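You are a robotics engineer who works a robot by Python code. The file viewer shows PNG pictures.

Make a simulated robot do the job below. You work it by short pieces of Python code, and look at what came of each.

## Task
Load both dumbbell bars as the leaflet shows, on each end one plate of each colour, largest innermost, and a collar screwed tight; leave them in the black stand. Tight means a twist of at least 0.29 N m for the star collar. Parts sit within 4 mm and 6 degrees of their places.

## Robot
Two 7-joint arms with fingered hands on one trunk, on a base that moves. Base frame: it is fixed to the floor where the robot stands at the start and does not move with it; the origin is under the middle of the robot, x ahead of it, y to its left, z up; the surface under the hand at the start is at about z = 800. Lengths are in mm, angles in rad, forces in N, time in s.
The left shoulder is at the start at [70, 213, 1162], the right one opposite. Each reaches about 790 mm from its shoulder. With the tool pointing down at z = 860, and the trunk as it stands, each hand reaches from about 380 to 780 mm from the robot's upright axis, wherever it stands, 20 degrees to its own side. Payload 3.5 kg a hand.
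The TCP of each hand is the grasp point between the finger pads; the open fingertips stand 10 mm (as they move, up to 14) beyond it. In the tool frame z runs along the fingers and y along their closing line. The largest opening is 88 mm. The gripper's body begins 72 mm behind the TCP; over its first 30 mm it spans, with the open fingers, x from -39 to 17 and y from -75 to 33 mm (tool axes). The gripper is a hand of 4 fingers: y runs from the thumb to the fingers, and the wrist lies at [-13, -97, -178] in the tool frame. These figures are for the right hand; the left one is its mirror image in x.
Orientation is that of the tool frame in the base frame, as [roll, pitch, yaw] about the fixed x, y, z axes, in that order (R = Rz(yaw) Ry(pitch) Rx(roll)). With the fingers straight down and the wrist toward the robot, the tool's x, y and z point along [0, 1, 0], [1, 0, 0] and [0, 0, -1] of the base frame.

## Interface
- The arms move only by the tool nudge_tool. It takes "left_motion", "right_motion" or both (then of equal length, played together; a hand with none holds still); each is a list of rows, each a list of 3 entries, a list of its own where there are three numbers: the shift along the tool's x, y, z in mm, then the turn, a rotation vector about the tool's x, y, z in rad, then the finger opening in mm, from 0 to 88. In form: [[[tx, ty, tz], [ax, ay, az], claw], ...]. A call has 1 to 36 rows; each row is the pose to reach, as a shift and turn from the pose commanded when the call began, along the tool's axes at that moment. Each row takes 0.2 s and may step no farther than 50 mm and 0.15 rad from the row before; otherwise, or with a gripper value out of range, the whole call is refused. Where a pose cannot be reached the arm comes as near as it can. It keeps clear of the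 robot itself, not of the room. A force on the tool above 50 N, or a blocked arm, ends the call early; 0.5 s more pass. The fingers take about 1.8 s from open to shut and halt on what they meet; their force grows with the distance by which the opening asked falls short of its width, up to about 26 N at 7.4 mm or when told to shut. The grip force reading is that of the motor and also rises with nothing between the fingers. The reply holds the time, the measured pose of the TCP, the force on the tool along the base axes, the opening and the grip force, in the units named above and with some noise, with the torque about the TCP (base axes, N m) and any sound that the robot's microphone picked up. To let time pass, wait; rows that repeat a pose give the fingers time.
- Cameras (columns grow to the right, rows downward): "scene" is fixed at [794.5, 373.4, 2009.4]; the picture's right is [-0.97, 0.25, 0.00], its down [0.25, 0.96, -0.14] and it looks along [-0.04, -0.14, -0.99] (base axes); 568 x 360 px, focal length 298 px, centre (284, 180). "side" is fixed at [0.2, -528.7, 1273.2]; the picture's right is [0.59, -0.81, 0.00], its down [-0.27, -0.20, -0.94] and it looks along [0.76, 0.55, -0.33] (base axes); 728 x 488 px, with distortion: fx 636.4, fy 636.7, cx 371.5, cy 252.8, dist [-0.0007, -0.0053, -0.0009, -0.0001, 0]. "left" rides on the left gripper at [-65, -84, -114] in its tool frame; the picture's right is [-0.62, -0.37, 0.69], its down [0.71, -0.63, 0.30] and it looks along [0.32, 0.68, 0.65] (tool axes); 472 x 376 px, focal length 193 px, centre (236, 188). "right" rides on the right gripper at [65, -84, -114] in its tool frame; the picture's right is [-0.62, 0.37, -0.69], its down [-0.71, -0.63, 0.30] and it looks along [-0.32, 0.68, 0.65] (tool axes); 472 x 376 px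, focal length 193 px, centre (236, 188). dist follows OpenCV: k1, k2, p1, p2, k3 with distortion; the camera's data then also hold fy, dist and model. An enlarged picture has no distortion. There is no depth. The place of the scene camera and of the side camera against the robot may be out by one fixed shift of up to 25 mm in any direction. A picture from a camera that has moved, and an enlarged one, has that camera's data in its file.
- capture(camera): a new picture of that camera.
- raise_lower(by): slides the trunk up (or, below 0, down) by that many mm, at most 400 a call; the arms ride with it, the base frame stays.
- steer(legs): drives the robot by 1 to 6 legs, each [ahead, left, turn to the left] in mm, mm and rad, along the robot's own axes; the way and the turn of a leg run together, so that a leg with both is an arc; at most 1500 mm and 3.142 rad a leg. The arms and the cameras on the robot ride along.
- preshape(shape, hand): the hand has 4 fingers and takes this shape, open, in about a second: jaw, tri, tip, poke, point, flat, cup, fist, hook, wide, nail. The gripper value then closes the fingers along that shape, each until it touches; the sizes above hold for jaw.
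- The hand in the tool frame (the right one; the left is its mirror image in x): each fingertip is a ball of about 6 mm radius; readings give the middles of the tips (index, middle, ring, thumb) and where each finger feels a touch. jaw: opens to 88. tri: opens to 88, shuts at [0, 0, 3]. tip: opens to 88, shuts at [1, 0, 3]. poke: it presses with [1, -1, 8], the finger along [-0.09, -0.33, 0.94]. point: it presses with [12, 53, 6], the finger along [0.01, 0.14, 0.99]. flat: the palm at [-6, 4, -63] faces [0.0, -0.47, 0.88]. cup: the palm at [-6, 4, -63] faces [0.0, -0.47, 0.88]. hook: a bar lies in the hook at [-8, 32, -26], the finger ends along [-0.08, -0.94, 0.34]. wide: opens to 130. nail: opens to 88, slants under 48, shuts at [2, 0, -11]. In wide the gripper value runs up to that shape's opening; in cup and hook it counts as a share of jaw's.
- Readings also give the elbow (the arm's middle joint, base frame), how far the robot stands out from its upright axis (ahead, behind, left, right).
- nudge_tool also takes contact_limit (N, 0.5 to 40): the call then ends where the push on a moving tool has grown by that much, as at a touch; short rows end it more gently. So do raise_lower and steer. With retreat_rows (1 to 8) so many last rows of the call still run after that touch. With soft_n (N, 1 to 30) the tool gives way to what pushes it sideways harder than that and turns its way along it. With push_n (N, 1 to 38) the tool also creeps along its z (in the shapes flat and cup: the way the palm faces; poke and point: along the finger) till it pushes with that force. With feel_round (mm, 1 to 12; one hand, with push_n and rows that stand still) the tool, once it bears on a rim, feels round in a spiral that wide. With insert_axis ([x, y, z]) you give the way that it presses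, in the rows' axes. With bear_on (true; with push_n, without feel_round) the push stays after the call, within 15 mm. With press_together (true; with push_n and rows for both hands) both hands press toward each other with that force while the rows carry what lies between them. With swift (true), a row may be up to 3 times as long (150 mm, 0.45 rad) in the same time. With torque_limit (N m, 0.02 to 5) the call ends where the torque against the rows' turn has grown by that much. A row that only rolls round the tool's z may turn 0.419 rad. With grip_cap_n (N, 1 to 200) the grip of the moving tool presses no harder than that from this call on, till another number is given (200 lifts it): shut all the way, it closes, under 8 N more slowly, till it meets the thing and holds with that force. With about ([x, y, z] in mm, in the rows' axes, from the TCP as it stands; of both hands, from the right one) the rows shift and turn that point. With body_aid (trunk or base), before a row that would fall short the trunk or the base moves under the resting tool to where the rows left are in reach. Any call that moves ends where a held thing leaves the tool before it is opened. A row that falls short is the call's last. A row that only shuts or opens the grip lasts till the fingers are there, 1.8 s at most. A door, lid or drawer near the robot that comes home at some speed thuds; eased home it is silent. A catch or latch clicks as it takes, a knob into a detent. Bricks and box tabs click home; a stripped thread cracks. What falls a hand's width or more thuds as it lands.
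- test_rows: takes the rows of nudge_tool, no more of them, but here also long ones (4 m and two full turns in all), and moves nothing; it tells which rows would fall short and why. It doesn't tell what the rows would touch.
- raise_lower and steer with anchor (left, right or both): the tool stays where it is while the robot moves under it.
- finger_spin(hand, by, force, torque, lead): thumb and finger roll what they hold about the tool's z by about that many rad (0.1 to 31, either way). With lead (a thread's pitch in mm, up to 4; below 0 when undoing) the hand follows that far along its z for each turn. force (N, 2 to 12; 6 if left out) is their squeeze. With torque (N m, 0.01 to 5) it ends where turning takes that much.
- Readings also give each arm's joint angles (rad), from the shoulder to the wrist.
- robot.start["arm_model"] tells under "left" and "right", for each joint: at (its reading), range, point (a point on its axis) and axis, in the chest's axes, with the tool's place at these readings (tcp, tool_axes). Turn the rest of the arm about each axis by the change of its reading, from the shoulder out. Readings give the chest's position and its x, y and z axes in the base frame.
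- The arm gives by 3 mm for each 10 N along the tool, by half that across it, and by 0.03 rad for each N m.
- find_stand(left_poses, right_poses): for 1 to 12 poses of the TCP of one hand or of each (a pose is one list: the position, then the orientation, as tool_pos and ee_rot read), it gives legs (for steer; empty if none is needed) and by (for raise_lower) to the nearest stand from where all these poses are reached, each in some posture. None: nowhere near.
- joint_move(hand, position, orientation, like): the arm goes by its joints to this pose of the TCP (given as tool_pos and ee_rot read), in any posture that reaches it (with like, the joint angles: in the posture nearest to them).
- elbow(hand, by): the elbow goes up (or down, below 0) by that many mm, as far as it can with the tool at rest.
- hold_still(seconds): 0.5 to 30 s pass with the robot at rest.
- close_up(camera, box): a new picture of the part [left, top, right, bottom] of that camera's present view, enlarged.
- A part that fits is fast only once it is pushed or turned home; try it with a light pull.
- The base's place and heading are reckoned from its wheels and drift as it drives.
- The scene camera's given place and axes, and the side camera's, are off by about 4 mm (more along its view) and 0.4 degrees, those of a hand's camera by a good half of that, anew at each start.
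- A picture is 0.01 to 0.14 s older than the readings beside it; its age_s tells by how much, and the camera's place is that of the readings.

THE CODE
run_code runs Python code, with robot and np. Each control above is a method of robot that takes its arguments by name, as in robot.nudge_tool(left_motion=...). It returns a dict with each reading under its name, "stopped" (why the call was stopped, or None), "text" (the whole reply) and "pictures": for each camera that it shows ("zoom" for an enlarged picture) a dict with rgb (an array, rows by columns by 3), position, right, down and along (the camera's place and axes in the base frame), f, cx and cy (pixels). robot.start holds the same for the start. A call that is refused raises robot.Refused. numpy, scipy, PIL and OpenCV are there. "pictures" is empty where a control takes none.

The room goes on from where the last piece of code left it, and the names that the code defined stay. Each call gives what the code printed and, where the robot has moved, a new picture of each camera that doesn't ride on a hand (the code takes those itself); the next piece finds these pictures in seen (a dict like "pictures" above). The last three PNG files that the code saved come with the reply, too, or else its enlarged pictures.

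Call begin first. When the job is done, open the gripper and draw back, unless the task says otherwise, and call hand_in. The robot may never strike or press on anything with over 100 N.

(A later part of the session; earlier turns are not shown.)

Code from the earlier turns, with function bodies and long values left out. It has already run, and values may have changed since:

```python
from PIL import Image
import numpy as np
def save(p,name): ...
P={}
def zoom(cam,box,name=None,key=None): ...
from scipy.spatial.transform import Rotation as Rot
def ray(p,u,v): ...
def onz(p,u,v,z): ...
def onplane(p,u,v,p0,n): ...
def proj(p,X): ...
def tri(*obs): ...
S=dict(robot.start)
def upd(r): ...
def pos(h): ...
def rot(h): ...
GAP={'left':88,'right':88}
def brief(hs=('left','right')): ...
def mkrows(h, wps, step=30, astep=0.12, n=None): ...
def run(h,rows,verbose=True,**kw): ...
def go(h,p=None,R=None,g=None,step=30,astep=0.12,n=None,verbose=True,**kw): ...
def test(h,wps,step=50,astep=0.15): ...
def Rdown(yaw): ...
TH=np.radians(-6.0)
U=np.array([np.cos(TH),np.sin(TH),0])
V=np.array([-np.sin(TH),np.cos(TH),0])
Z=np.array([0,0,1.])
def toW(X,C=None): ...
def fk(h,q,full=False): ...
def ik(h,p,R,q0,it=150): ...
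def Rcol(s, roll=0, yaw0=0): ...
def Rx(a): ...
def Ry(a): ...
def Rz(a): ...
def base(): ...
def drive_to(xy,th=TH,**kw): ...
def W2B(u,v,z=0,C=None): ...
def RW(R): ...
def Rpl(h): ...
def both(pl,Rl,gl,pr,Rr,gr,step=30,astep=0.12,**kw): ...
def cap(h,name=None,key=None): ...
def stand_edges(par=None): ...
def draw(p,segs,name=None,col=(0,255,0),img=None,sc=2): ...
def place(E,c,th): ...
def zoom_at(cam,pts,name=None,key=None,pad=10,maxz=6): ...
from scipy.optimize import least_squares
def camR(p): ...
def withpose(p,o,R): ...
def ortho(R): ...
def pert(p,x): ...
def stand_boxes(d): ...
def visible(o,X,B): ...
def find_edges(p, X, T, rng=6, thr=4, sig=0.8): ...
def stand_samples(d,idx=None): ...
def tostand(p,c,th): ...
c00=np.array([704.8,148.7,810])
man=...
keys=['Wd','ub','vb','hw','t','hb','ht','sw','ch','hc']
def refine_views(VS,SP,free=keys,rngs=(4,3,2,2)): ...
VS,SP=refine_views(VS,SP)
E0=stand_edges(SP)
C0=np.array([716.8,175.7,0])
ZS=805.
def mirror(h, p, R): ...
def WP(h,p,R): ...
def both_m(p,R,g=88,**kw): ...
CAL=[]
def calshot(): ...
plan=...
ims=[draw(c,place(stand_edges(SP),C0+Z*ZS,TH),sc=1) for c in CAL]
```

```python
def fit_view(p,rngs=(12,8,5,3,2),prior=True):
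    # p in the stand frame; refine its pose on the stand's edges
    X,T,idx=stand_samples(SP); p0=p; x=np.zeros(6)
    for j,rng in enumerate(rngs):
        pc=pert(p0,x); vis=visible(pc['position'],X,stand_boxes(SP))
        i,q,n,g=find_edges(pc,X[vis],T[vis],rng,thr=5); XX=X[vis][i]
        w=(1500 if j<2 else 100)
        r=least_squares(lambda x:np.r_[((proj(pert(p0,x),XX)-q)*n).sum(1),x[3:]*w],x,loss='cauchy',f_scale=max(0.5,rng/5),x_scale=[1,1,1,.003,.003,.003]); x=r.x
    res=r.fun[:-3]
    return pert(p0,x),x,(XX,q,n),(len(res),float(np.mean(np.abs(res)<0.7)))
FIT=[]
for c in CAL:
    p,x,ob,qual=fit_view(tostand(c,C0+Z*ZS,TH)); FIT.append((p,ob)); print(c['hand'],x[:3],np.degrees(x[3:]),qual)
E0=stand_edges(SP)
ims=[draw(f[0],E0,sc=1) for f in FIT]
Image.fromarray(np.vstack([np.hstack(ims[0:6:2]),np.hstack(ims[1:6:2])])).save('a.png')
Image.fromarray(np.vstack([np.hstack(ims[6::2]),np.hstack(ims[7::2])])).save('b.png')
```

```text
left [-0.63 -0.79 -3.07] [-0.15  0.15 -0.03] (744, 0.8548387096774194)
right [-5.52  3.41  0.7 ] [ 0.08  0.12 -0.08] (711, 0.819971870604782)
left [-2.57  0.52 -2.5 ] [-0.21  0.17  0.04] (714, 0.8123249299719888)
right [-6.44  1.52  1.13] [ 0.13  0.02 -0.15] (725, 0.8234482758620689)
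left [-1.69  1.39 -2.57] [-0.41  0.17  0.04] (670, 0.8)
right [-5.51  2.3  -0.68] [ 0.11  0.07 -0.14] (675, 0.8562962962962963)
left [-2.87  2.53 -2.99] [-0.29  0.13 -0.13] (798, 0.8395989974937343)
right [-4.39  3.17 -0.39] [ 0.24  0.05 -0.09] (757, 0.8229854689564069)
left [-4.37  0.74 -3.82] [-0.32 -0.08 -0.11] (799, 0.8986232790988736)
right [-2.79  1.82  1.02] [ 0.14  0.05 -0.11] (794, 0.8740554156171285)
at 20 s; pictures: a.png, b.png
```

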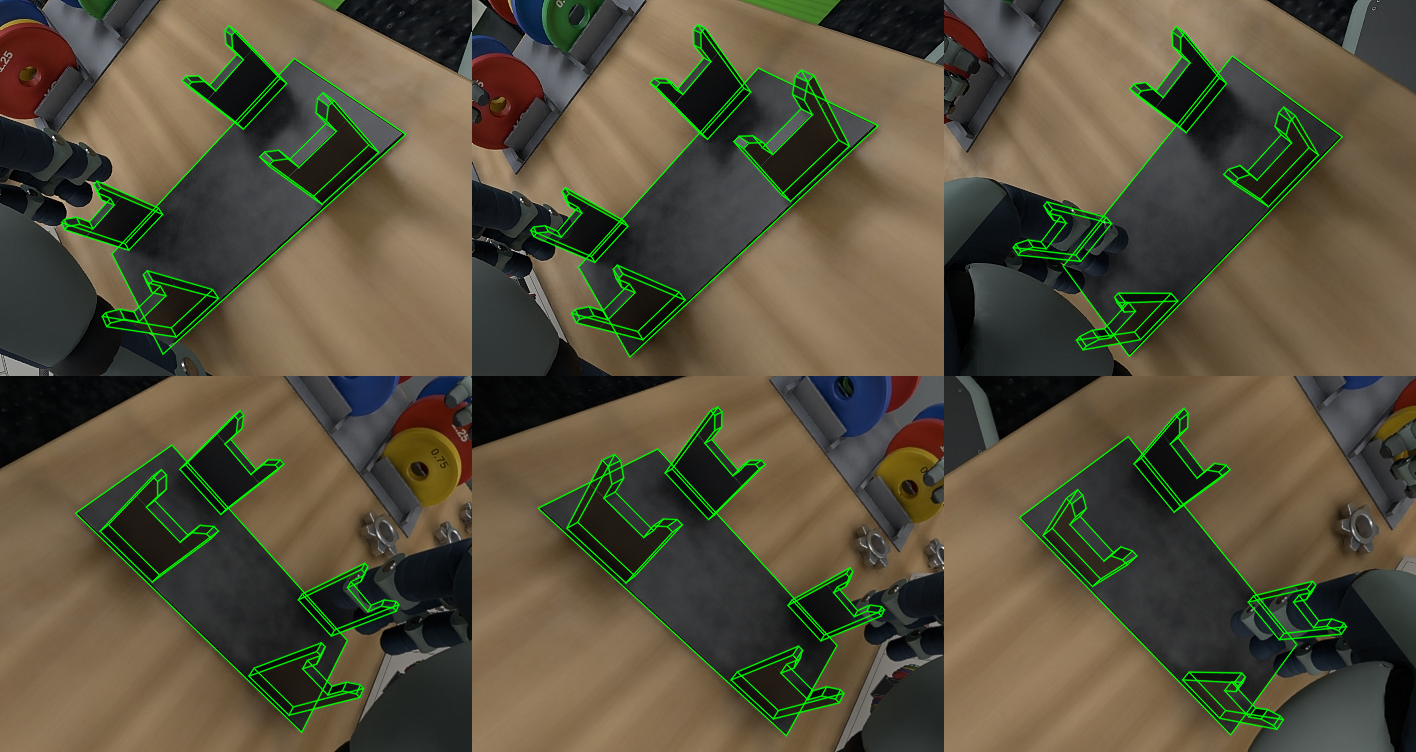

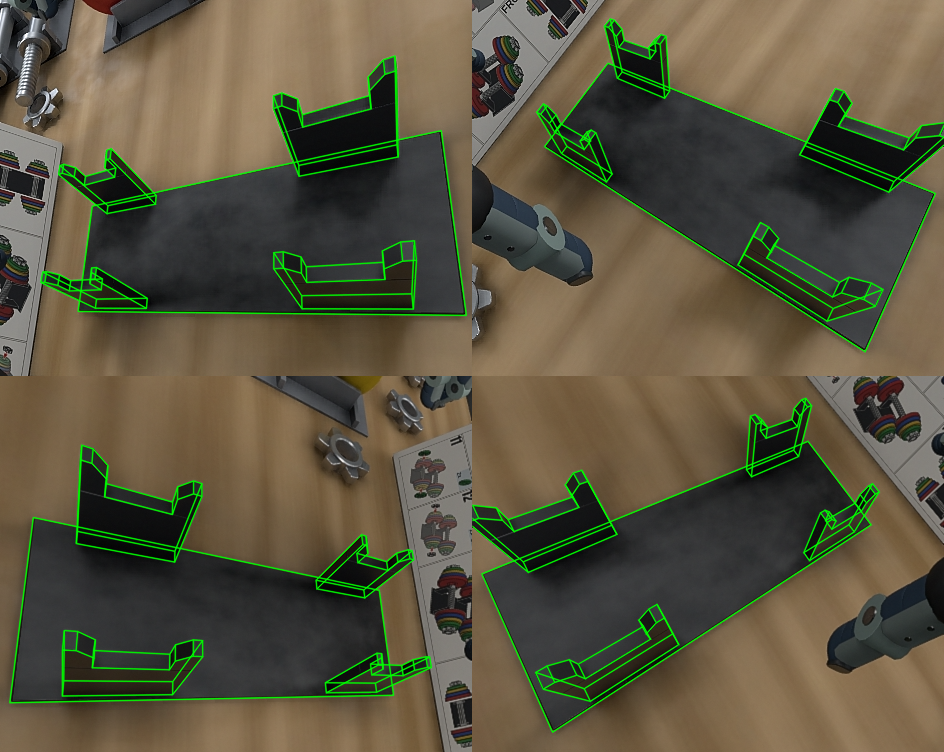

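```python
def corr(p,x):
    R=ortho(camR(p)); return withpose(p,np.array(p['position'])+R@x[:3],R@Rot.from_rotvec(x[3:6]).as_matrix())
def fcal(x,ret=False):
    c=C0+Z*ZS+x[:3]; th=TH+x[3]; s=1+x[4]; out=[]
    for cc,(p,ob) in zip(CAL,FIT):
        he=x[5:11] if cc['hand']=='left' else x[11:17]
        q=tostand(corr(cc,he),c,th)
        dp=q['position']-p['position']*s; dr=Rot.from_matrix(camR(q)@camR(p).T).as_rotvec()
        # error as it shows at the stand's centre, and the turn
        out.append(np.r_[(dp+np.cross(dr,np.array([0,0,50])-p['position']))/0.4,dr/0.002])
    if ret: return np.array(out)
    return np.r_[np.concatenate(out),x[5:8]/2.5,x[8:11]/.004,x[11:14]/2.5,x[14:17]/.004,x[4]/0.005]
r=least_squares(fcal,np.zeros(17),x_scale=[1,1,1,.003,.003]+[1,1,1,.003,.003,.003]*2)
x=r.x; sd_=np.sqrt(np.diag(np.linalg.inv(r.jac.T@r.jac)))
print('stand',C0+Z*ZS+x[:3],np.degrees(TH+x[3]),'scale',1+x[4],'sd',sd_[:3],sd_[3:5]*1000)
print('L',x[5:8],np.degrees(x[8:11]),sd_[5:8]);print('R',x[11:14],np.degrees(x[14:17]),sd_[11:14])
print(fcal(x,True))
for c in CAL[:4]:
    print(c['tR'].T@(c['position']-c['tp']))
```

```text
stand [720.65 175.78 804.12] -5.994524662805644 scale 1.0095488277951523 sd [0.34 0.27 0.69] [1.55 1.75]
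L [ 0.26  3.32 -0.64] [ 0.24 -0.   -0.15] [0.49 0.51 0.85]
R [ 0.42 -2.95 -2.02] [0.05 0.03 0.17] [0.49 0.52 0.86]
[[-2.09  1.38  0.6  -0.5   0.34 -0.44]
 [ 0.16 -1.41 -0.77  0.25 -0.11 -0.13]
 [ 1.34 -1.02 -0.55  0.1   0.18 -0.97]
 [-0.59  1.5  -1.66 -0.16  0.8   0.52]
 [ 0.69  0.83 -0.56  1.82  0.24 -0.41]
 [-0.54  0.4   1.04 -0.06  0.04  0.11]
 [ 0.78 -2.15  0.9   0.09 -1.26  0.51]
 [ 1.03 -1.41  1.79 -0.73 -0.43 -0.03]
 [-0.58  1.11 -0.42  0.58 -0.4   1.01]
 [-0.2   0.77 -0.36 -0.1  -0.56 -0.19]]
[ -66.25  -83.02 -113.82]
[  64.48  -84.51 -113.36]
[ -63.41  -83.72 -113.52]
[  65.25  -82.98 -114.21]
at 20 s; pictures: none, as the robot has not moved
```

```python
HE={'left':x[5:11].copy(),'right':x[11:17].copy()}
sc_=1+x[4]; SP={k:float(v*sc_) for k,v in SP.items()}; print({k:round(v,2) for k,v in SP.items()})
C0=(C0+x[:3])*[1,1,0]; ZS=ZS+x[2]; 
A=[];Bc=[];
for i in range(6):
    r=upd(robot.hold_still(seconds=0.5)); A.append(np.r_[pos('right'),np.array(S['right_ee_rot'])*1000])
    r=robot.capture(camera='right'); p=r['pictures']['right']; Bc.append(np.r_[p['position'],np.array(p['along'])*1000])
print(np.array(A));print(np.array(Bc)); print(r.keys())
```

```text
{'L': 124.68, 'Wd': 58.43, 'ub': 79.76, 'vb': 50.47, 'hw': 25.6, 't': 4.56, 'hb': 58.36, 'ht': 84.12, 'sw': 15.36, 'ch': 6.1, 'hc': 9.63}
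[[  736.     63.   1022.1 -3139.   -396.   1863. ]
 [  736.     63.   1022.1 -3139.   -396.   1863. ]
 [  736.     63.   1022.1 -3139.   -396.   1863. ]
 [  736.     63.   1022.1 -3139.   -396.   1863. ]
 [  736.     63.   1022.1 -3139.   -396.   1863. ]
 [  736.     63.   1022.1 -3139.   -396.   1863. ]]
[[ 651.4   54.5 1151.4  666.6  153.3 -729.5]
 [ 651.4   54.5 1151.4  666.7  153.3 -729.4]
 [ 651.4   54.5 1151.4  666.7  153.3 -729.4]
 [ 651.4   54.5 1151.4  666.6  153.3 -729.4]
 [ 651.4   54.5 1151.4  666.7  153.3 -729.4]
 [ 651.4   54.5 1151.4  666.7  153.3 -729.4]]
dict_keys(['stopped', 'text', 'taken', 'pictures'])
at 23 s; pictures: scene, side
```

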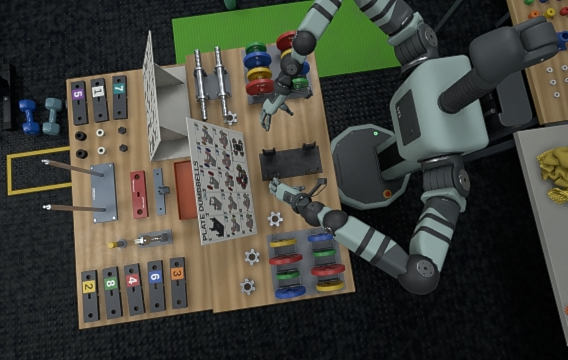

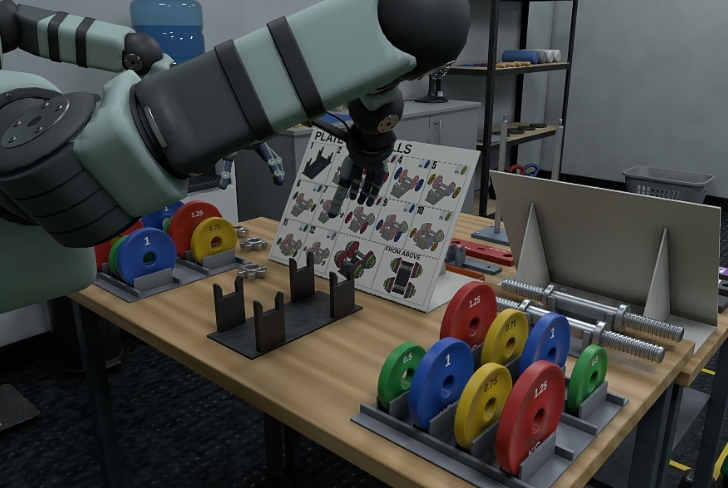

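```python
MNT={}
for h in('left','right'):
    cs=[c for c in CAL if c['hand']==h]
    t=np.array([c['tR'].T@(c['position']-c['tp']) for c in cs]); Rs=Rot.from_matrix([c['tR'].T@ortho(camR(c)) for c in cs])
    print(h,t,np.degrees((Rs*Rs.mean().inv()).as_rotvec()))
    MNT[h]=(t.mean(0),Rs.mean().as_matrix())
CALo=CAL
CAL=[withpose(c,c['tp']+c['tR']@MNT[c['hand']][0],c['tR']@MNT[c['hand']][1]) for c in CALo]
r2=least_squares(fcal,np.zeros(17),x_scale=[1,1,1,.003,.003]+[1,1,1,.003,.003,.003]*2); print('cost by TCP',r2.cost, r2.x[:5]); print(fcal(r2.x,True))
CAL=CALo
r2=least_squares(fcal,np.zeros(17),x_scale=[1,1,1,.003,.003]+[1,1,1,.003,.003,.003]*2); print('cost by cam',r2.cost)
# small moves to see how the reading behaves
for d in([1,0,0],[0,0,0],[-1,0,0],[0,0,0],[0,0,3],[0,0,-3]):
    r=upd(robot.nudge_tool(right_motion=[[d,[0,0,0],88]])); p=robot.capture(camera='right')['pictures']['right']
    print(d,pos('right'),p['position'],rot('right').T@(p['position']-pos('right')),S['right_ee_rot'])
```

```text
left [[ -66.25  -83.02 -113.82]
 [ -63.41  -83.72 -113.52]
 [ -62.82  -82.94 -115.46]
 [ -65.97  -82.62 -116.76]
 [ -64.16  -83.76 -115.12]] [[ 0.01  0.08  0.  ]
 [ 0.04  0.06  0.1 ]
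 [ 0.02 -0.08 -0.06]
 [ 0.    0.1  -0.04]
 [-0.07 -0.16 -0.  ]]
right [[  64.48  -84.51 -113.36]
 [  65.25  -82.98 -114.21]
 [  65.38  -82.52 -115.8 ]
 [  63.71  -83.88 -114.51]
 [  64.85  -83.76 -112.82]] [[-0.04  0.06 -0.01]
 [-0.06  0.15  0.08]
 [ 0.04 -0.12  0.01]
 [ 0.01 -0.06  0.02]
 [ 0.05 -0.02 -0.11]]
cost by TCP 63.143604862109704 [-0.06  0.02 -0.07  0.    0.01]
[[ 1.7   1.79  2.86 -0.43  1.65 -0.18]
 [ 0.34  1.15  0.91  0.02 -0.7  -0.2 ]
 [-0.97 -2.82  3.3  -0.09  1.29  0.14]
 [ 1.47 -0.49 -2.08 -0.62 -0.58  1.2 ]
 [-2.79  1.18 -1.39  1.83 -0.02 -0.77]
 [-0.14 -2.42 -1.92  0.37  1.29 -0.18]
 [ 0.96 -0.21 -3.46 -0.87 -0.07  0.34]
 [-1.09  1.49  1.02 -0.3  -0.3   0.17]
 [-0.59  1.25 -1.49  1.79  0.36  0.79]
 [ 1.13 -0.92  2.26  0.18 -0.98 -1.34]]
cost by cam 27.896695791930295
[1, 0, 0] [ 735.    62.9 1020.6] [ 651.1   54.7 1152.3] [  65.85  -83.   -115.  ] [-3.139, -0.396, 1.863]
[0, 0, 0] [ 735.    62.9 1020.7] [ 651.1   54.7 1152.4] [  65.85  -83.   -115.  ] [-3.139, -0.396, 1.863]
[-1, 0, 0] [ 736.7   62.4 1020.2] [ 652.3   52.4 1149.3] [  63.39  -84.   -113.21] [-3.139, -0.396, 1.863]
[0, 0, 0] [ 736.7   62.4 1020.1] [ 652.3   52.4 1149.2] [  63.39  -84.   -113.21] [-3.139, -0.396, 1.863]
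[0, 0, 3] [ 735.9   63.3 1017. ] [ 651.1   54.1 1148.2] [  65.02  -84.15 -114.8 ] [-3.139, -0.396, 1.863]
[0, 0, -3] [ 734.2   62.7 1020.5] [ 652.1   54.9 1150.5] [  65.07  -81.16 -113.49] [-3.139, -0.396, 1.863]
at 25 s; pictures: scene, side
```

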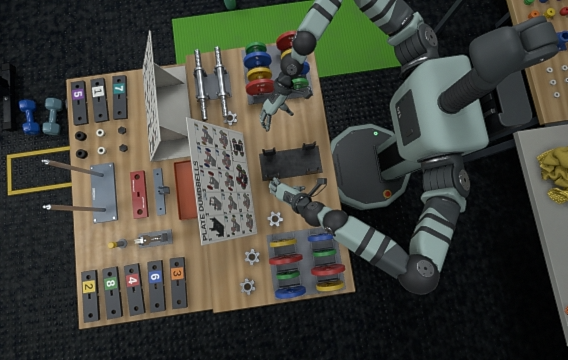

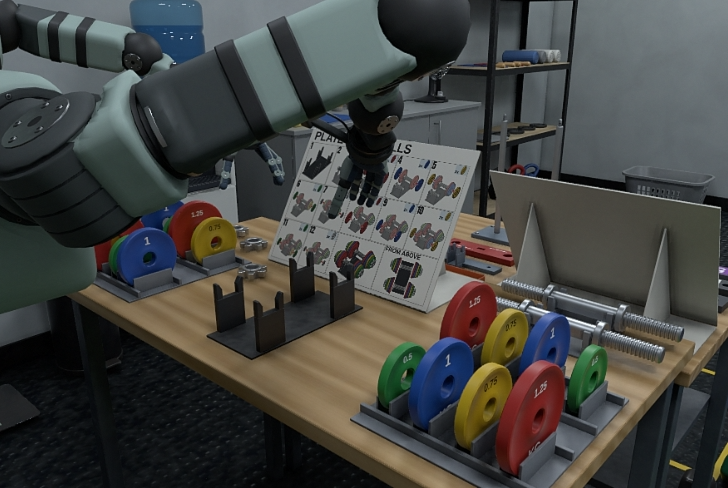

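```python
def setframe(C,th):
    global C0,TH,U,V
    C0=np.array([C[0],C[1],0.]);TH=float(th);U=np.array([np.cos(TH),np.sin(TH),0]);V=np.array([-np.sin(TH),np.cos(TH),0])
setframe(C0,TH+x[3])
def shiftz(p,dz): return withpose(p,np.array(p['position'])+[0,0,dz],ortho(camR(p)))
FIX={}
for cam,k in(('scene','sc_stand'),('side','sd_stand')):
    p0=tostand(P[k],c00,np.radians(-6)); X,T,idx=stand_samples(SP); xx=np.zeros(6)
    xx[:3]=VS[k]['position']-p0['position']; xx[3:]=Rot.from_matrix(camR(VS[k])@camR(p0).T).as_rotvec()
    for rng in(4,3,2,2):
        pc=pert(p0,xx); vis=visible(pc['position'],X,stand_boxes(SP)); i,q,n,g=find_edges(pc,X[vis],T[vis],rng,thr=5); XX=X[vis][i]
        r=least_squares(lambda x:np.r_[((proj(pert(p0,x),XX)-q)*n).sum(1),x[3:]*200],xx,loss='cauchy',f_scale=0.7,x_scale=[1,1,1,.003,.003,.003]); xx=r.x
    print(cam,xx[:3],np.degrees(xx[3:]))
    pc=shiftz(pert(p0,xx),ZS); FIX[cam]=(pc['position'],camR(pc))
def inW(p,cam):
    if cam in FIX: return withpose(p,*FIX[cam])
    return tostand(corr(p,HE[cam]),C0,TH)
def fromW(p,cam):
    pass
def zoomW(cam,pts,name=None,pad=8,maxz=6):
    # enlarged picture round points given in W; returned with its pose in W
    p=inW(robot.capture(camera=cam)['pictures'][cam],cam); H,Wd=p['rgb'].shape[:2]
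    q=proj(p,np.array(pts,float).reshape(-1,3)); lo=q.min(0)-pad;hi=q.max(0)+pad; c=(lo+hi)/2
    w=max(hi[0]-lo[0],(hi[1]-lo[1])*Wd/H,Wd/maxz); w=min(w,Wd); hh=w*H/Wd
    c=np.clip(c,[w/2,hh/2],[Wd-w/2,H-hh/2])
    box=[int(max(0,np.floor(c[0]-w/2))),int(max(0,np.floor(c[1]-hh/2))),int(min(Wd,np.ceil(c[0]+w/2))),int(min(H,np.ceil(c[1]+hh/2)))]
    z=inW(robot.close_up(camera=cam,box=box)['pictures']['zoom'],cam)
    if name: save(z,name)
    return z
def standE(): return stand_edges(SP)+Z*ZS
def reloc(h,rngs=(25,16,10,5,3,2),apply=True,name=None):
    z=zoomW(h,standE(),pad=14); p0=shiftz(z,-ZS); p,xx,ob,qual=fit_view(p0,rngs)
    # planar correction: the same edges, with only x, y, yaw (and z) free
    XX,q,n=ob
    r=least_squares(lambda y:((proj(p0,XX@Rz(y[2]).T+[y[0],y[1],y[3]])-q)*n).sum(1),np.zeros(4),loss='cauchy',f_scale=0.7,x_scale=[1,1,.003,1]); y=r.x
    print('reloc',h,'du,dv',y[:2],'dyaw deg %.2f dz %.2f'%(np.degrees(y[2]),y[3]),qual)
    if name: draw(p,stand_edges(SP),name,sc=1)
    if apply: setframe(W2B(y[0],y[1]),TH+y[2])
    return y,qual
def posW(h): return toW(pos(h))
def rotW(h): return Rz(-TH)@rot(h)
def goW(h,p=None,R=None,g=None,**kw):
    return go(h,None if p is None else W2B(*p),None if R is None else RW(R),g,**kw)
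a=inW(P['sc_bars'],'scene');b=inW(P['sd_bars'],'side')
for nm,o in [('far bar -end',((a,191,40),(b,666,291))),('near bar -end',((a,273,29),(b,602,360))),('far bar +end',((a,224,309),(b,80,124))),
  ('far flange -',((a,199,111),(b,472,235))),('far flange +',((a,213,226),(b,231,164))),('near flange -',((a,282,101),(b,400,294))),('near flange +',((a,296,215),(b,152,215)))]:
    X,e=tri(*o); print(nm,X,e)
both(W2B(-20,290,1060),Rpl('left'),88,W2B(80,-240,1080),RW(Rdown(0)),60)
drive_to(W2B(-430,-130),TH)
reloc('left',name='a.png')
print(toW(np.r_[base()[:2],0]),posW('left'),posW('right'))
```

```text
scene [-9.85 -3.86  4.07] [ 0.3  -0.31  0.42]
side [-7.51 -7.94  2.12] [ 0.12 -0.05 -0.2 ]
far bar -end [ 325.63 -528.55  830.46] [0.5, 0.5]
near bar -end [ 238.2  -528.69  830.31] [0.8, 0.8]
far bar +end [ 321.4  -225.72  833.36] [1.2, 1.2]
far flange - [ 323.08 -442.31  834.15] [2.6, 2.6]
far flange + [ 322.47 -315.08  834.87] [1.6, 1.6]
near flange - [ 236.28 -441.77  834.43] [1.3, 1.3]
near flange + [ 236.69 -315.27  834.85] [0.6, 0.6]
left p [ 730.1  465.4 1058.7] rpy [3.131, -0.002, -0.1] F [-0.1, -0.6, 0.5] T [-0.01, 0.02, 0.0] gap 87.8 gf 0.1 stop: None
right p [ 777.2  -70.6 1079.9] rpy [3.138, -0.001, 1.471] F [-0.4, 0.0, 0.5] T [0.02, 0.01, -0.01] gap 58.6 gf 0.1 stop: None
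base [281.6  88.9  -0.1] stop None chest [287.4, 89.0, 1160.9] [0.9945, -0.1051, -0.0032]
reloc left du,dv [-0.74 -0.96] dyaw deg -0.07 dz 1.24 (781, 0.7157490396927016)
[-426.68 -131.79    0.  ] [  43.63  181.92 1058.9 ] [ 146.86 -349.05 1078.9 ]
at 31 s; pictures: scene, side, a.png
```

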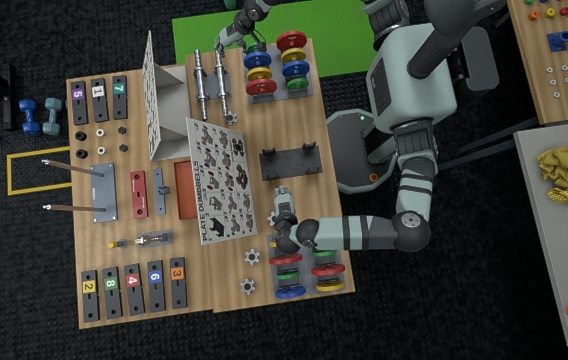

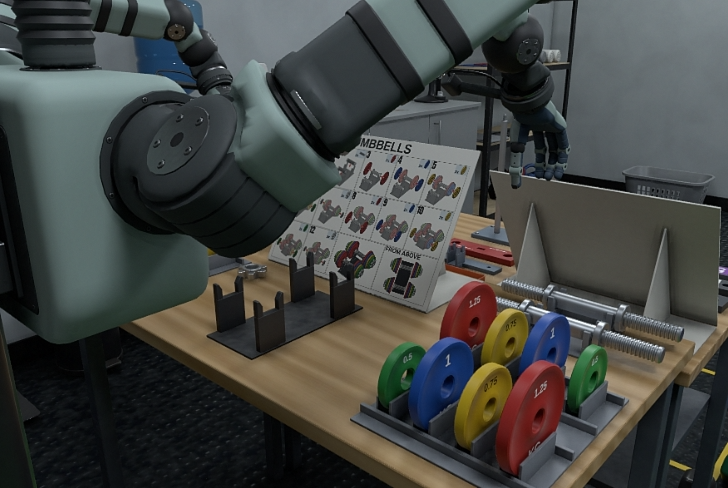

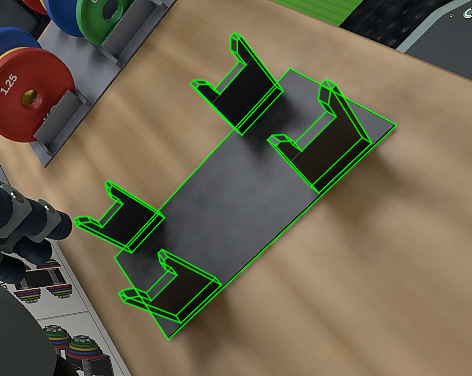

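```python
BP=dict(rh=14.5,rf=21.,fi=57.5,fo=69.,rt=13.,le=151.)
def circle(c,ax,r,n=48):
    ax=np.array(ax,float);ax/=np.linalg.norm(ax);e1=np.cross(ax,[0,0,1.]) if abs(ax[2])<.9 else np.cross(ax,[1.,0,0]);e1/=np.linalg.norm(e1);e2=np.cross(e1,ax)
    a=np.linspace(0,2*np.pi,n+1); return np.array(c)+r*(np.outer(np.cos(a),e1)+np.outer(np.sin(a),e2))
def sil(o,c,ax,r,s0,s1,n=2):
    w=o-c; w=w-ax*(w@ax); D=np.linalg.norm(w); w/=D; e=np.cross(ax,w); ca=r/D; sa=np.sqrt(max(0,1-ca*ca))
    s=np.linspace(s0,s1,n)
    return [c+r*(w*ca+sg*e*sa)+np.outer(s,ax) for sg in(-1,1)]
def bar_curves(o,c,ax,d=None):
    d=d or BP; c=np.array(c,float);ax=np.array(ax,float);ax/=np.linalg.norm(ax); out=[]
    out+=sil(o,c,ax,d['rh'],-d['fi'],d['fi'])
    for s in(-1,1):
        out+=[circle(c+ax*s*d['fi'],ax,d['rf']),circle(c+ax*s*d['fo'],ax,d['rf']),circle(c+ax*s*d['le'],ax,d['rt'])]
        out+=sil(o,c,ax,d['rt'],s*d['fo'],s*d['le'])
    return out
goW('right',[236,-378,950],Rdown(0),60)
bars={'n':[236.8,-378.5,834.],'f':[322.7,-378.5,834.]}
z=zoomW('right',[[220,-530,834],[340,-530,834],[220,-225,834],[340,-225,834]]); P['Rb1']=z
im=draw(z,bar_curves(z['position'],bars['n'],[0,1,0])+bar_curves(z['position'],bars['f'],[0,1,0]),'a.png',sc=3)
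```

```text
right p [ 915.3 -223.4  948.1] rpy [-3.14, 0.001, 1.46] F [0.0, 1.0, -0.2] T [0.04, -0.01, 0.0] gap 58.6 gf 0.0 stop: None
  | ["right joints allow a turn about the tool's z of: [1.047, -1.222]"]
at 33 s; pictures: scene, side, a.png
```

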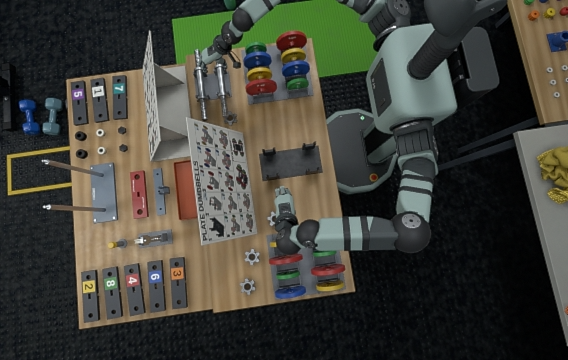

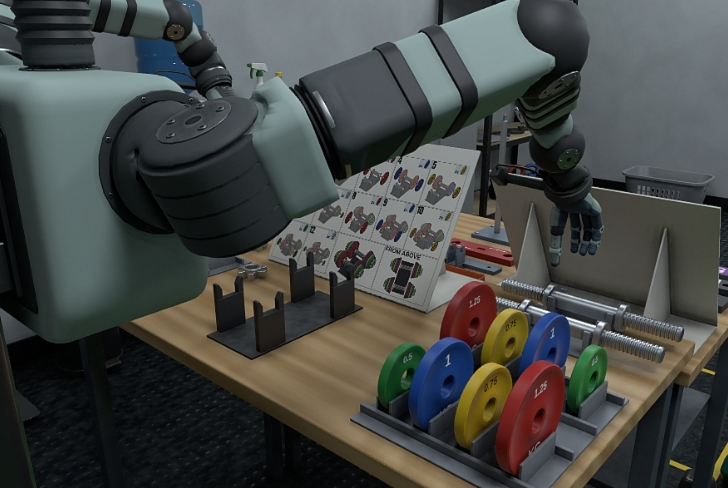

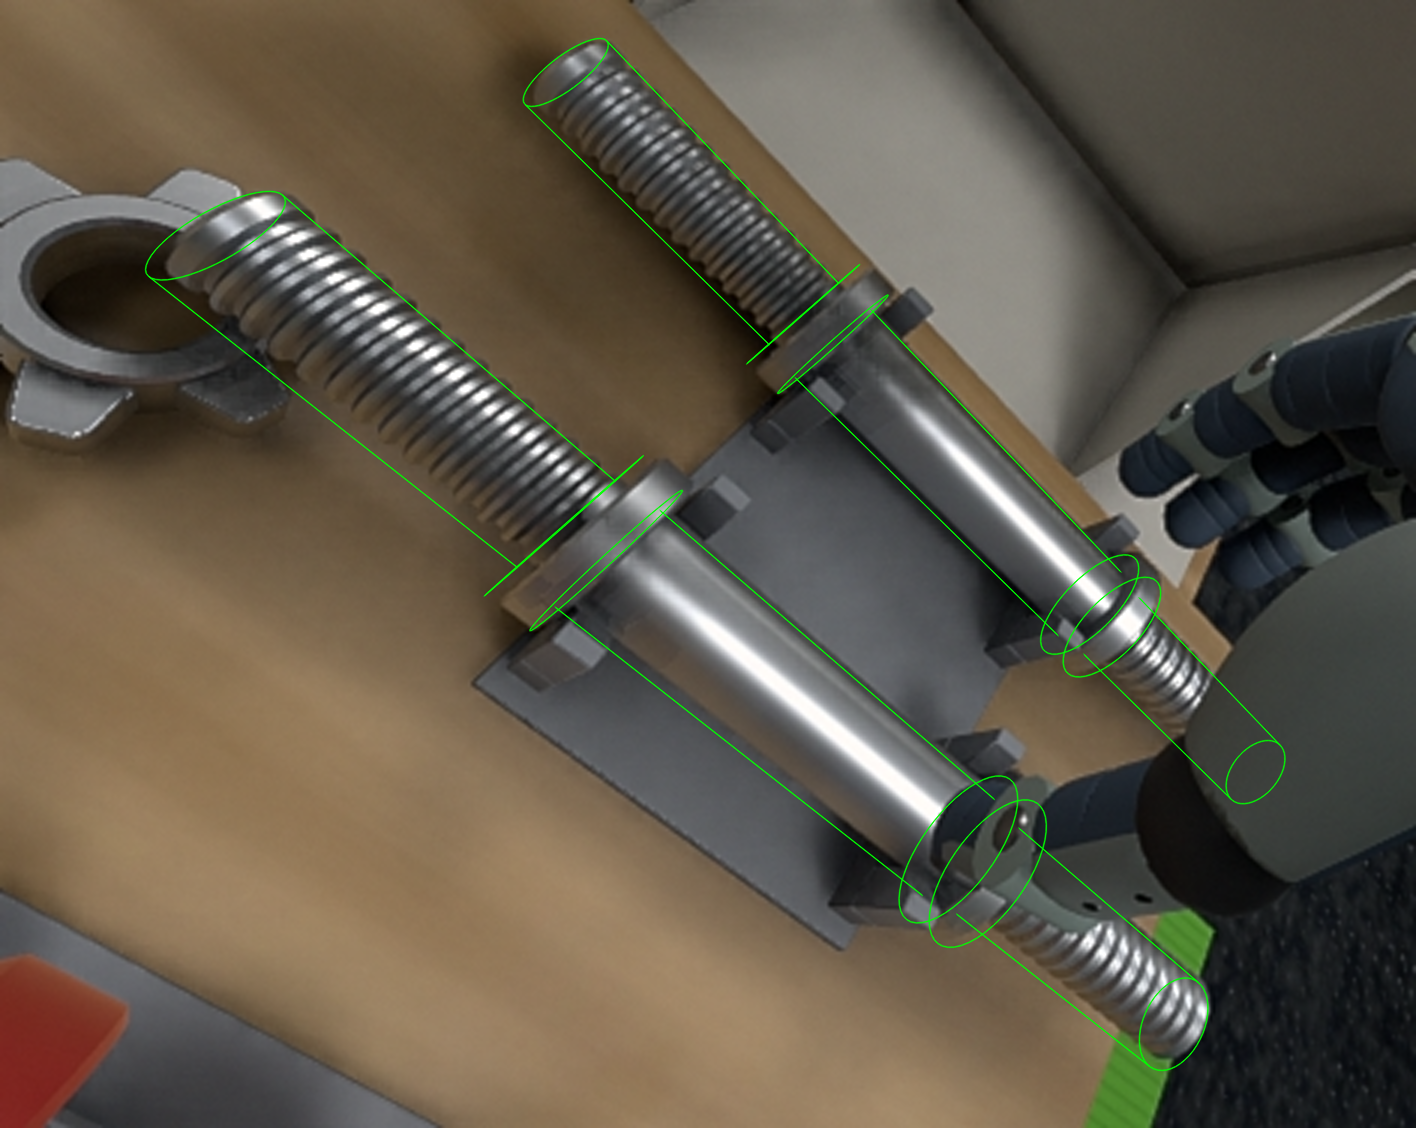

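```python
BP.update(fo=67.8,rt=12.5,rh=14.2)
goW('right',[238.5,-379,875],Rdown(0),56)
goW('right',[238.5,-379,831],Rdown(0),56,step=10,contact_limit=8)
print(posW('right'),S['right_fingertips'])
z=zoomW('right',[[220,-480,834],[260,-480,834],[220,-290,834],[260,-290,834]])
draw(z,bar_curves(z['position'],[238.5,-379,834],[0,1,0]),'a.png',sc=2)
zoomW('side',[[220,-480,800],[260,-480,950],[220,-290,800],[260,-290,950]],'b.png');
```

```text
right p [ 915.6 -226.8  876. ] rpy [-3.136, 0.002, 1.468] F [-0.5, 0.6, 0.7] T [-0.02, 0.0, -0.02] gap 54.0 gf 0.1 stop: None
  | ["right joints allow a turn about the tool's z of: [1.047, -1.047]"]
right p [ 918.3 -227.8  831.2] rpy [3.137, -0.005, 1.469] F [0.0, 0.5, 0.1] T [0.01, 0.02, 0.0] gap 54.0 gf 0.1 stop: None
  | ["right joints allow a turn about the tool's z of: [0.873, -1.047]"]
[ 239.89 -379.5   831.2 ] [[4.8, 34.2, 3.3], [-9.0, 34.5, 2.8], [-22.6, 35.0, 0.1], [-1.2, -33.8, 2.2]]
at 36 s; pictures: scene, side, a.png, b.png
```

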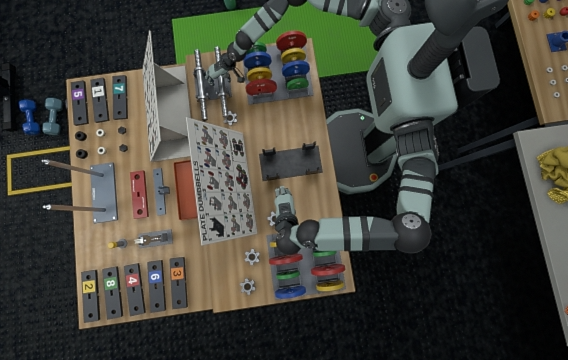

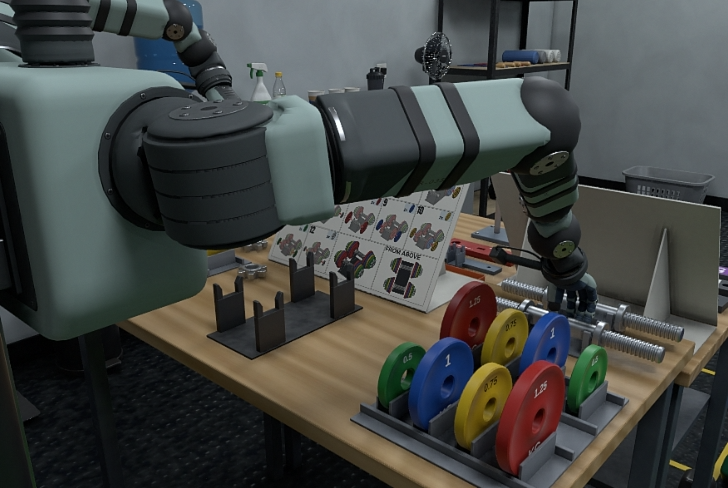

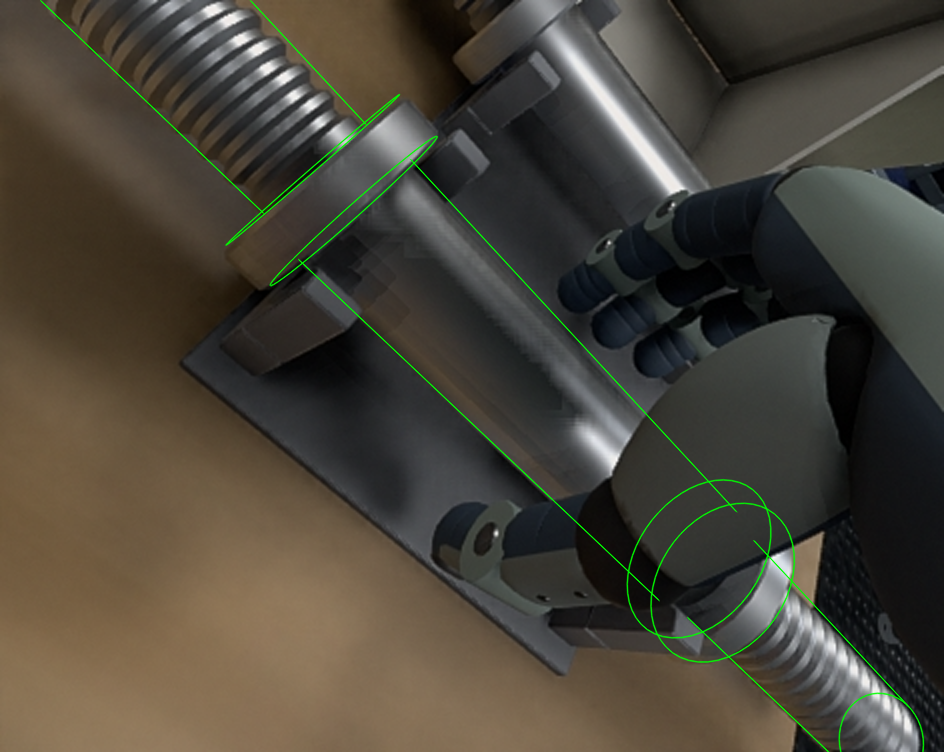

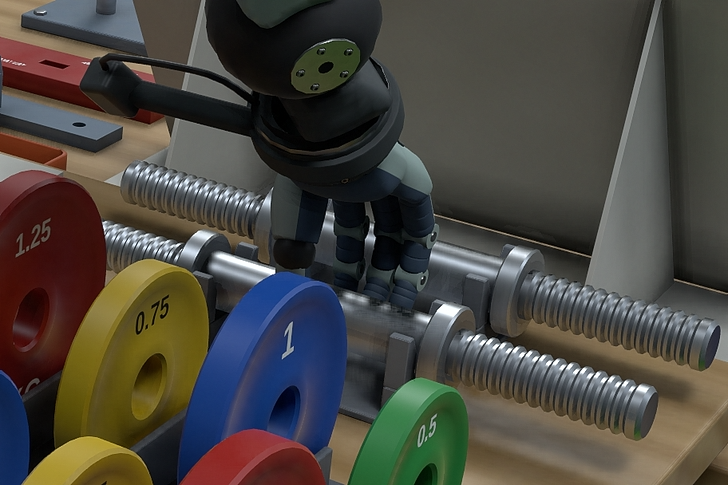

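```python
def nud(h,d=(0,0,0),g=None,rv=(0,0,0),n=None,step=10,hold=0,**kw):
    # relative move: d and rv in W axes
    R=rotW(h); dt=R.T@np.array(d,float); rt=R.T@np.array(rv,float); g=GAP[h] if g is None else g
    n=n or max(1,int(np.ceil(np.linalg.norm(dt)/step)),int(np.ceil(np.linalg.norm(rt)/0.1)))
    rows=[[(dt*i/n).tolist(),(rt*i/n).tolist(),float(g)] for i in range(1,n+1)]
    rows+=[rows[-1]]*hold
    if 'insert_axis' in kw: kw['insert_axis']=(R.T@np.array(kw['insert_axis'],float)).tolist()
    if 'about' in kw: kw['about']=(R.T@np.array(kw['about'],float)).tolist()
    r=run(h,rows,verbose=False,**kw); show(h); return r
def FW(h): return Rz(-TH)@np.array(S[h+'_ft_force'])
def TW(h): return Rz(-TH)@np.array(S[h+'_wrist_torque'])
def show(h): print(h,'W',np.round(posW(h),1),'F',np.round(FW(h),1),'T',TW(h),'gap',S[h+'_finger_gap'],'gf',S[h+'_grasp_force'],'stop',S['stopped'])
def run(h,rows,verbose=True,**kw):
    r=upd(robot.nudge_tool(**{h+'_motion':rows},**kw)); GAP[h]=rows[-1][2]; S['text']=r['text']
    if verbose: show(h)
    extra=[l for l in r['text'].split('\n') if not any(l.startswith(k) for k in ('time_s','left_','right_','trunk travel','robot x','stands out','chest','left joints allow','right joints allow'))]
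    if extra: print('  |',extra)
    return r
nud('right',[-0.5,3,0])
r=nud('right',g=0,hold=2); print(r['text'])
r=nud('right',[0,0,20],step=5,hold=3); print(S['right_fingertips'])
z=zoomW('right',[[220,-480,854],[260,-480,854],[220,-290,854],[260,-290,854]])
draw(z,bar_curves(z['position'],[238.5,-379,850],[0,1,0]),'a.png',sc=2)
z=zoomW('side',[[220,-540,800],[260,-540,900],[220,-220,800],[260,-220,900]]);draw(z,bar_curves(z['position'],[238.5,-379,850],[0,1,0]),'b.png',sc=2);
```

```text
right W [ 239.2 -376.7  830.9] F [-0.4 -0.9  0.4] T [ 0.02 -0.02  0.01] gap 54.0 gf 0.0 stop None
right W [ 239.8 -378.1  830.8] F [-0.1  1.7 -2.4] T [-0.    0.02  0.12] gap 19.9 gf 26.5 stop None
time_s: 39.5
left_tool_pos: [782.0, 349.7, 1057.1]
left_ee_rot: [3.131, -0.002, -0.1]
left_ft_force: [-0.4, 0.0, 0.2]
left_mean force: [-0.07, -0.08, -0.06]
left_wrist_torque: [-0.03, -0.02, 0.0]
left_finger_gap: 87.8
left_grasp_force: 0.1
left_shape: jaw
left_fingertips: [[-5.9, 48.8, 1.8], [8.4, 49.3, 2.5], [22.9, 50.3, 0.1], [0.4, -50.5, 0.9]]
left_joint angles: [2.576, 0.84, 0.379, 1.538, 0.616, -1.141, -2.208]
left_elbow: [529.4, 491.2, 1322.5]
right_tool_pos: [918.4, -226.4, 830.8]
right_ee_rot: [3.141, -0.007, 1.474]
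right_ft_force: [0.1, 1.7, -2.4]
right_mean force: [0.6, 0.27, -0.33]
right_wrist_torque: [0.0, 0.02, 0.12]
right_finger_gap: 19.9
right_grasp_force: 26.5
right_shape: jaw
right_fingertips: [[3.2, 15.1, 3.1], [-10.4, 15.0, 3.3], [-22.4, 15.9, 0.1], [0.0, -19.4, 1.6]]
right_touch: [[3.8, 12.1, 2.3], [-10.3, 10.9, 1.6], [-23.0, 12.1, -0.4], [0.2, -14.7, 1.2]]
right_joint angles: [1.723, 0.478, 0.757, 1.169, 0.452, 0.079, -0.73]
right_elbow: [589.4, -275.6, 1186.8]
right joints allow a turn about the tool's z of: [0.873, -1.047]
trunk travel left (down, up): [-725.0, 115.0]
robot x, y, heading: [281.6, 89.0, -0.104]
stands out: [712.0, 265.0, 499.0, 407.0]
chest position: [287.8, 89.0, 1163.7]
chest axes: [[0.9945, -0.1048, -0.0047], [0.1048, 0.9945, -0.0005], [0.0047, 0.0001, 1.0]]
right W [ 239.4 -377.9  851.4] F [ -0.2   5.2 -15.1] T [ 0.03 -0.03  0.06] gap 19.0 gf 26.2 stop None
[[3.2, 15.1, 3.1], [-9.7, 14.5, 3.0], [-22.9, 14.3, 0.1], [0.8, -18.4, 1.4]]
at 41 s; pictures: scene, side, a.png, b.png
```

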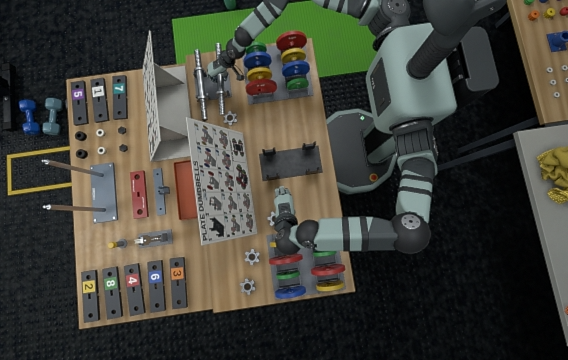

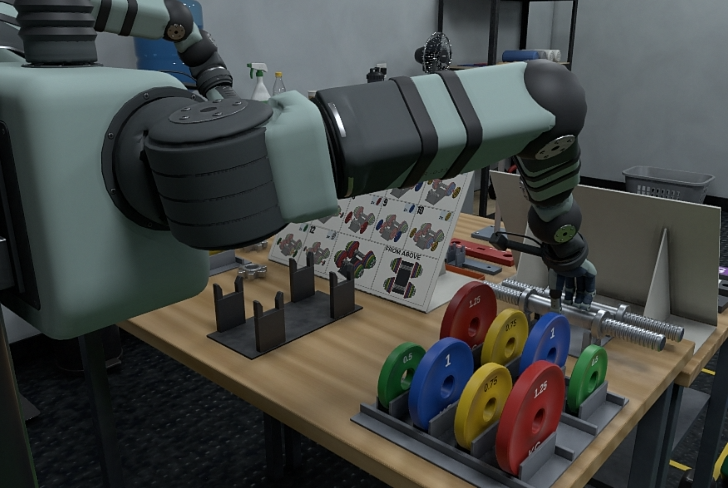

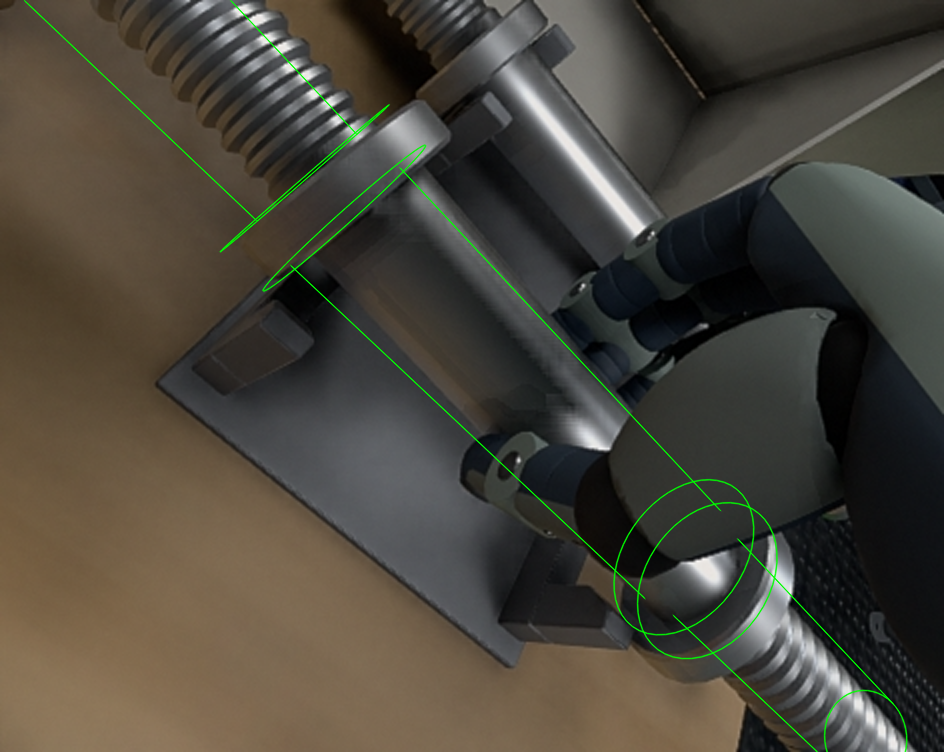

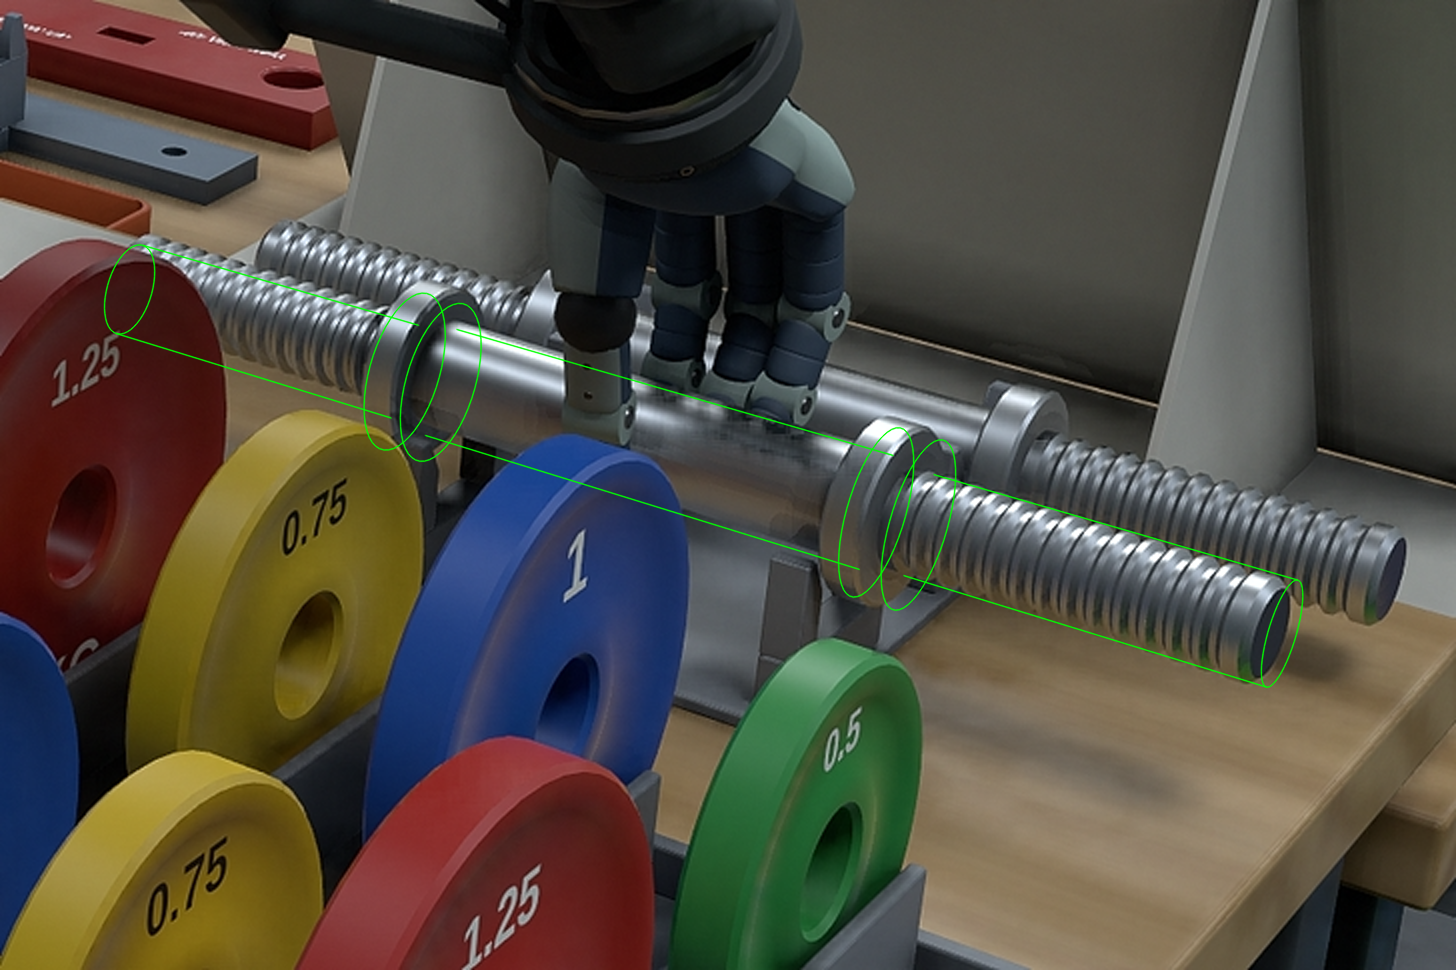

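```python
r=nud('right',[0,0,30],step=6,hold=2)
r=nud('right',[0,0,130],step=15,hold=1)
print(S['right_fingertips'])
r=goW('right',[120,-200,1010],Rdown(0),0,step=15)
print(S['right_fingertips'],S['right_joint angles'])
```

```text
right W [ 240.3 -378.   881.7] F [  0.   -0.2 -13.3] T [ 0.03 -0.04 -0.03] gap 17.0 gf 25.8 stop None
right W [ 239.2 -378.3 1012.1] F [ -0.2  -0.  -14. ] T [ 0.02 -0.04  0.  ] gap 17.1 gf 26.1 stop None
[[4.7, 15.3, 2.9], [-9.8, 14.3, 2.9], [-24.1, 15.2, -0.5], [-0.2, -18.3, 1.6]]
right W [ 118.8 -196.4 1009.6] F [  0.8   0.1 -13.5] T [ 0.02 -0.05 -0.01] gap 17.1 gf 25.9 stop None
[[4.7, 15.3, 2.9], [-9.8, 14.3, 2.9], [-22.2, 15.4, -0.1], [-0.2, -18.3, 1.6]] [2.229, 0.265, 1.009, 1.801, 1.023, 0.117, -0.073]
at 49 s; pictures: scene, side
```

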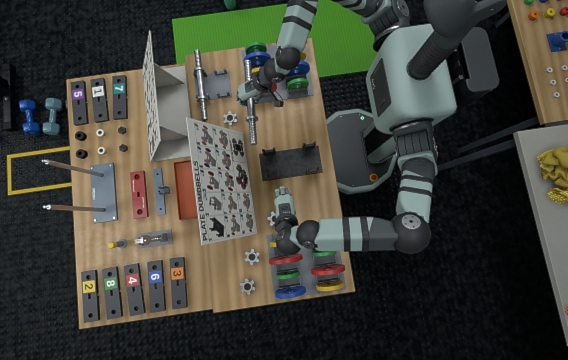

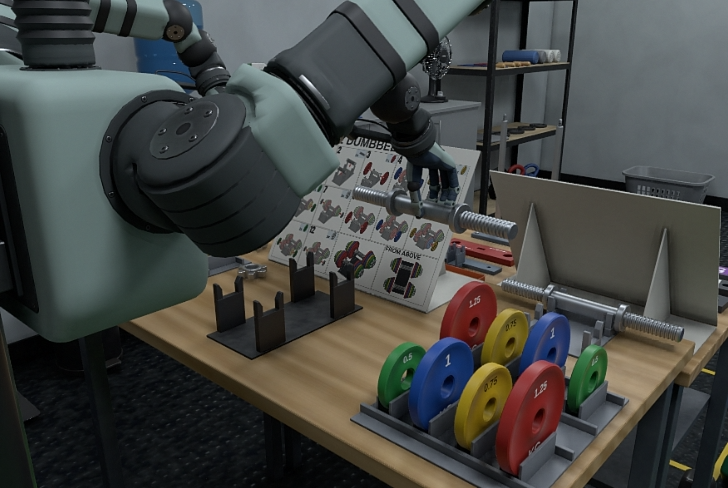

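```python
drive_to(W2B(-470,40),TH); show('right'); show('left')
goW('left',[-40,260,1020],Rdown(-np.pi/2),88)
reloc('left')
goW('right',[79.8,0,935],Rdown(0),0,step=12)
cB=posW('right')
pts=[[60,-160,850],[100,160,850],[60,-160,960],[100,160,960]]
ims=[]
for cam in('scene','side','left'):
    z=zoomW(cam,pts); P['t_'+cam]=z
    draw(z,bar_curves(z['position'],cB,[0,1,0]),'%s.png'%cam,sc=2)
```

```text
base [260.3 269.   -0.1] stop None chest [265.3, 269.9, 1161.5] [0.9943, -0.1064, -0.0048]
right W [  76.9  -20.3 1009.4] F [ -0.2   0.8 -13. ] T [-0.01 -0.02 -0.01] gap 17.1 gf 26.0 stop None
left W [   1.5  358.1 1058.2] F [-0.4 -0.5 -0.2] T [0.   0.   0.01] gap 87.8 gf 0.0 stop None
left W [ -41.9  258.6 1018.7] F [-0.2  0.8  0. ] T [-0.    0.02  0.01] gap 87.8 gf 0.0 stop None
reloc left du,dv [0.46 3.4 ] dyaw deg 0.17 dz 0.27 (682, 0.7390029325513197)
right W [ 79.5  -0.4 934.4] F [  0.   -0.2 -13.4] T [ 0.04 -0.01  0.01] gap 16.5 gf 25.7 stop None
at 56 s; pictures: scene, side, scene.png, side.png, left.png
```

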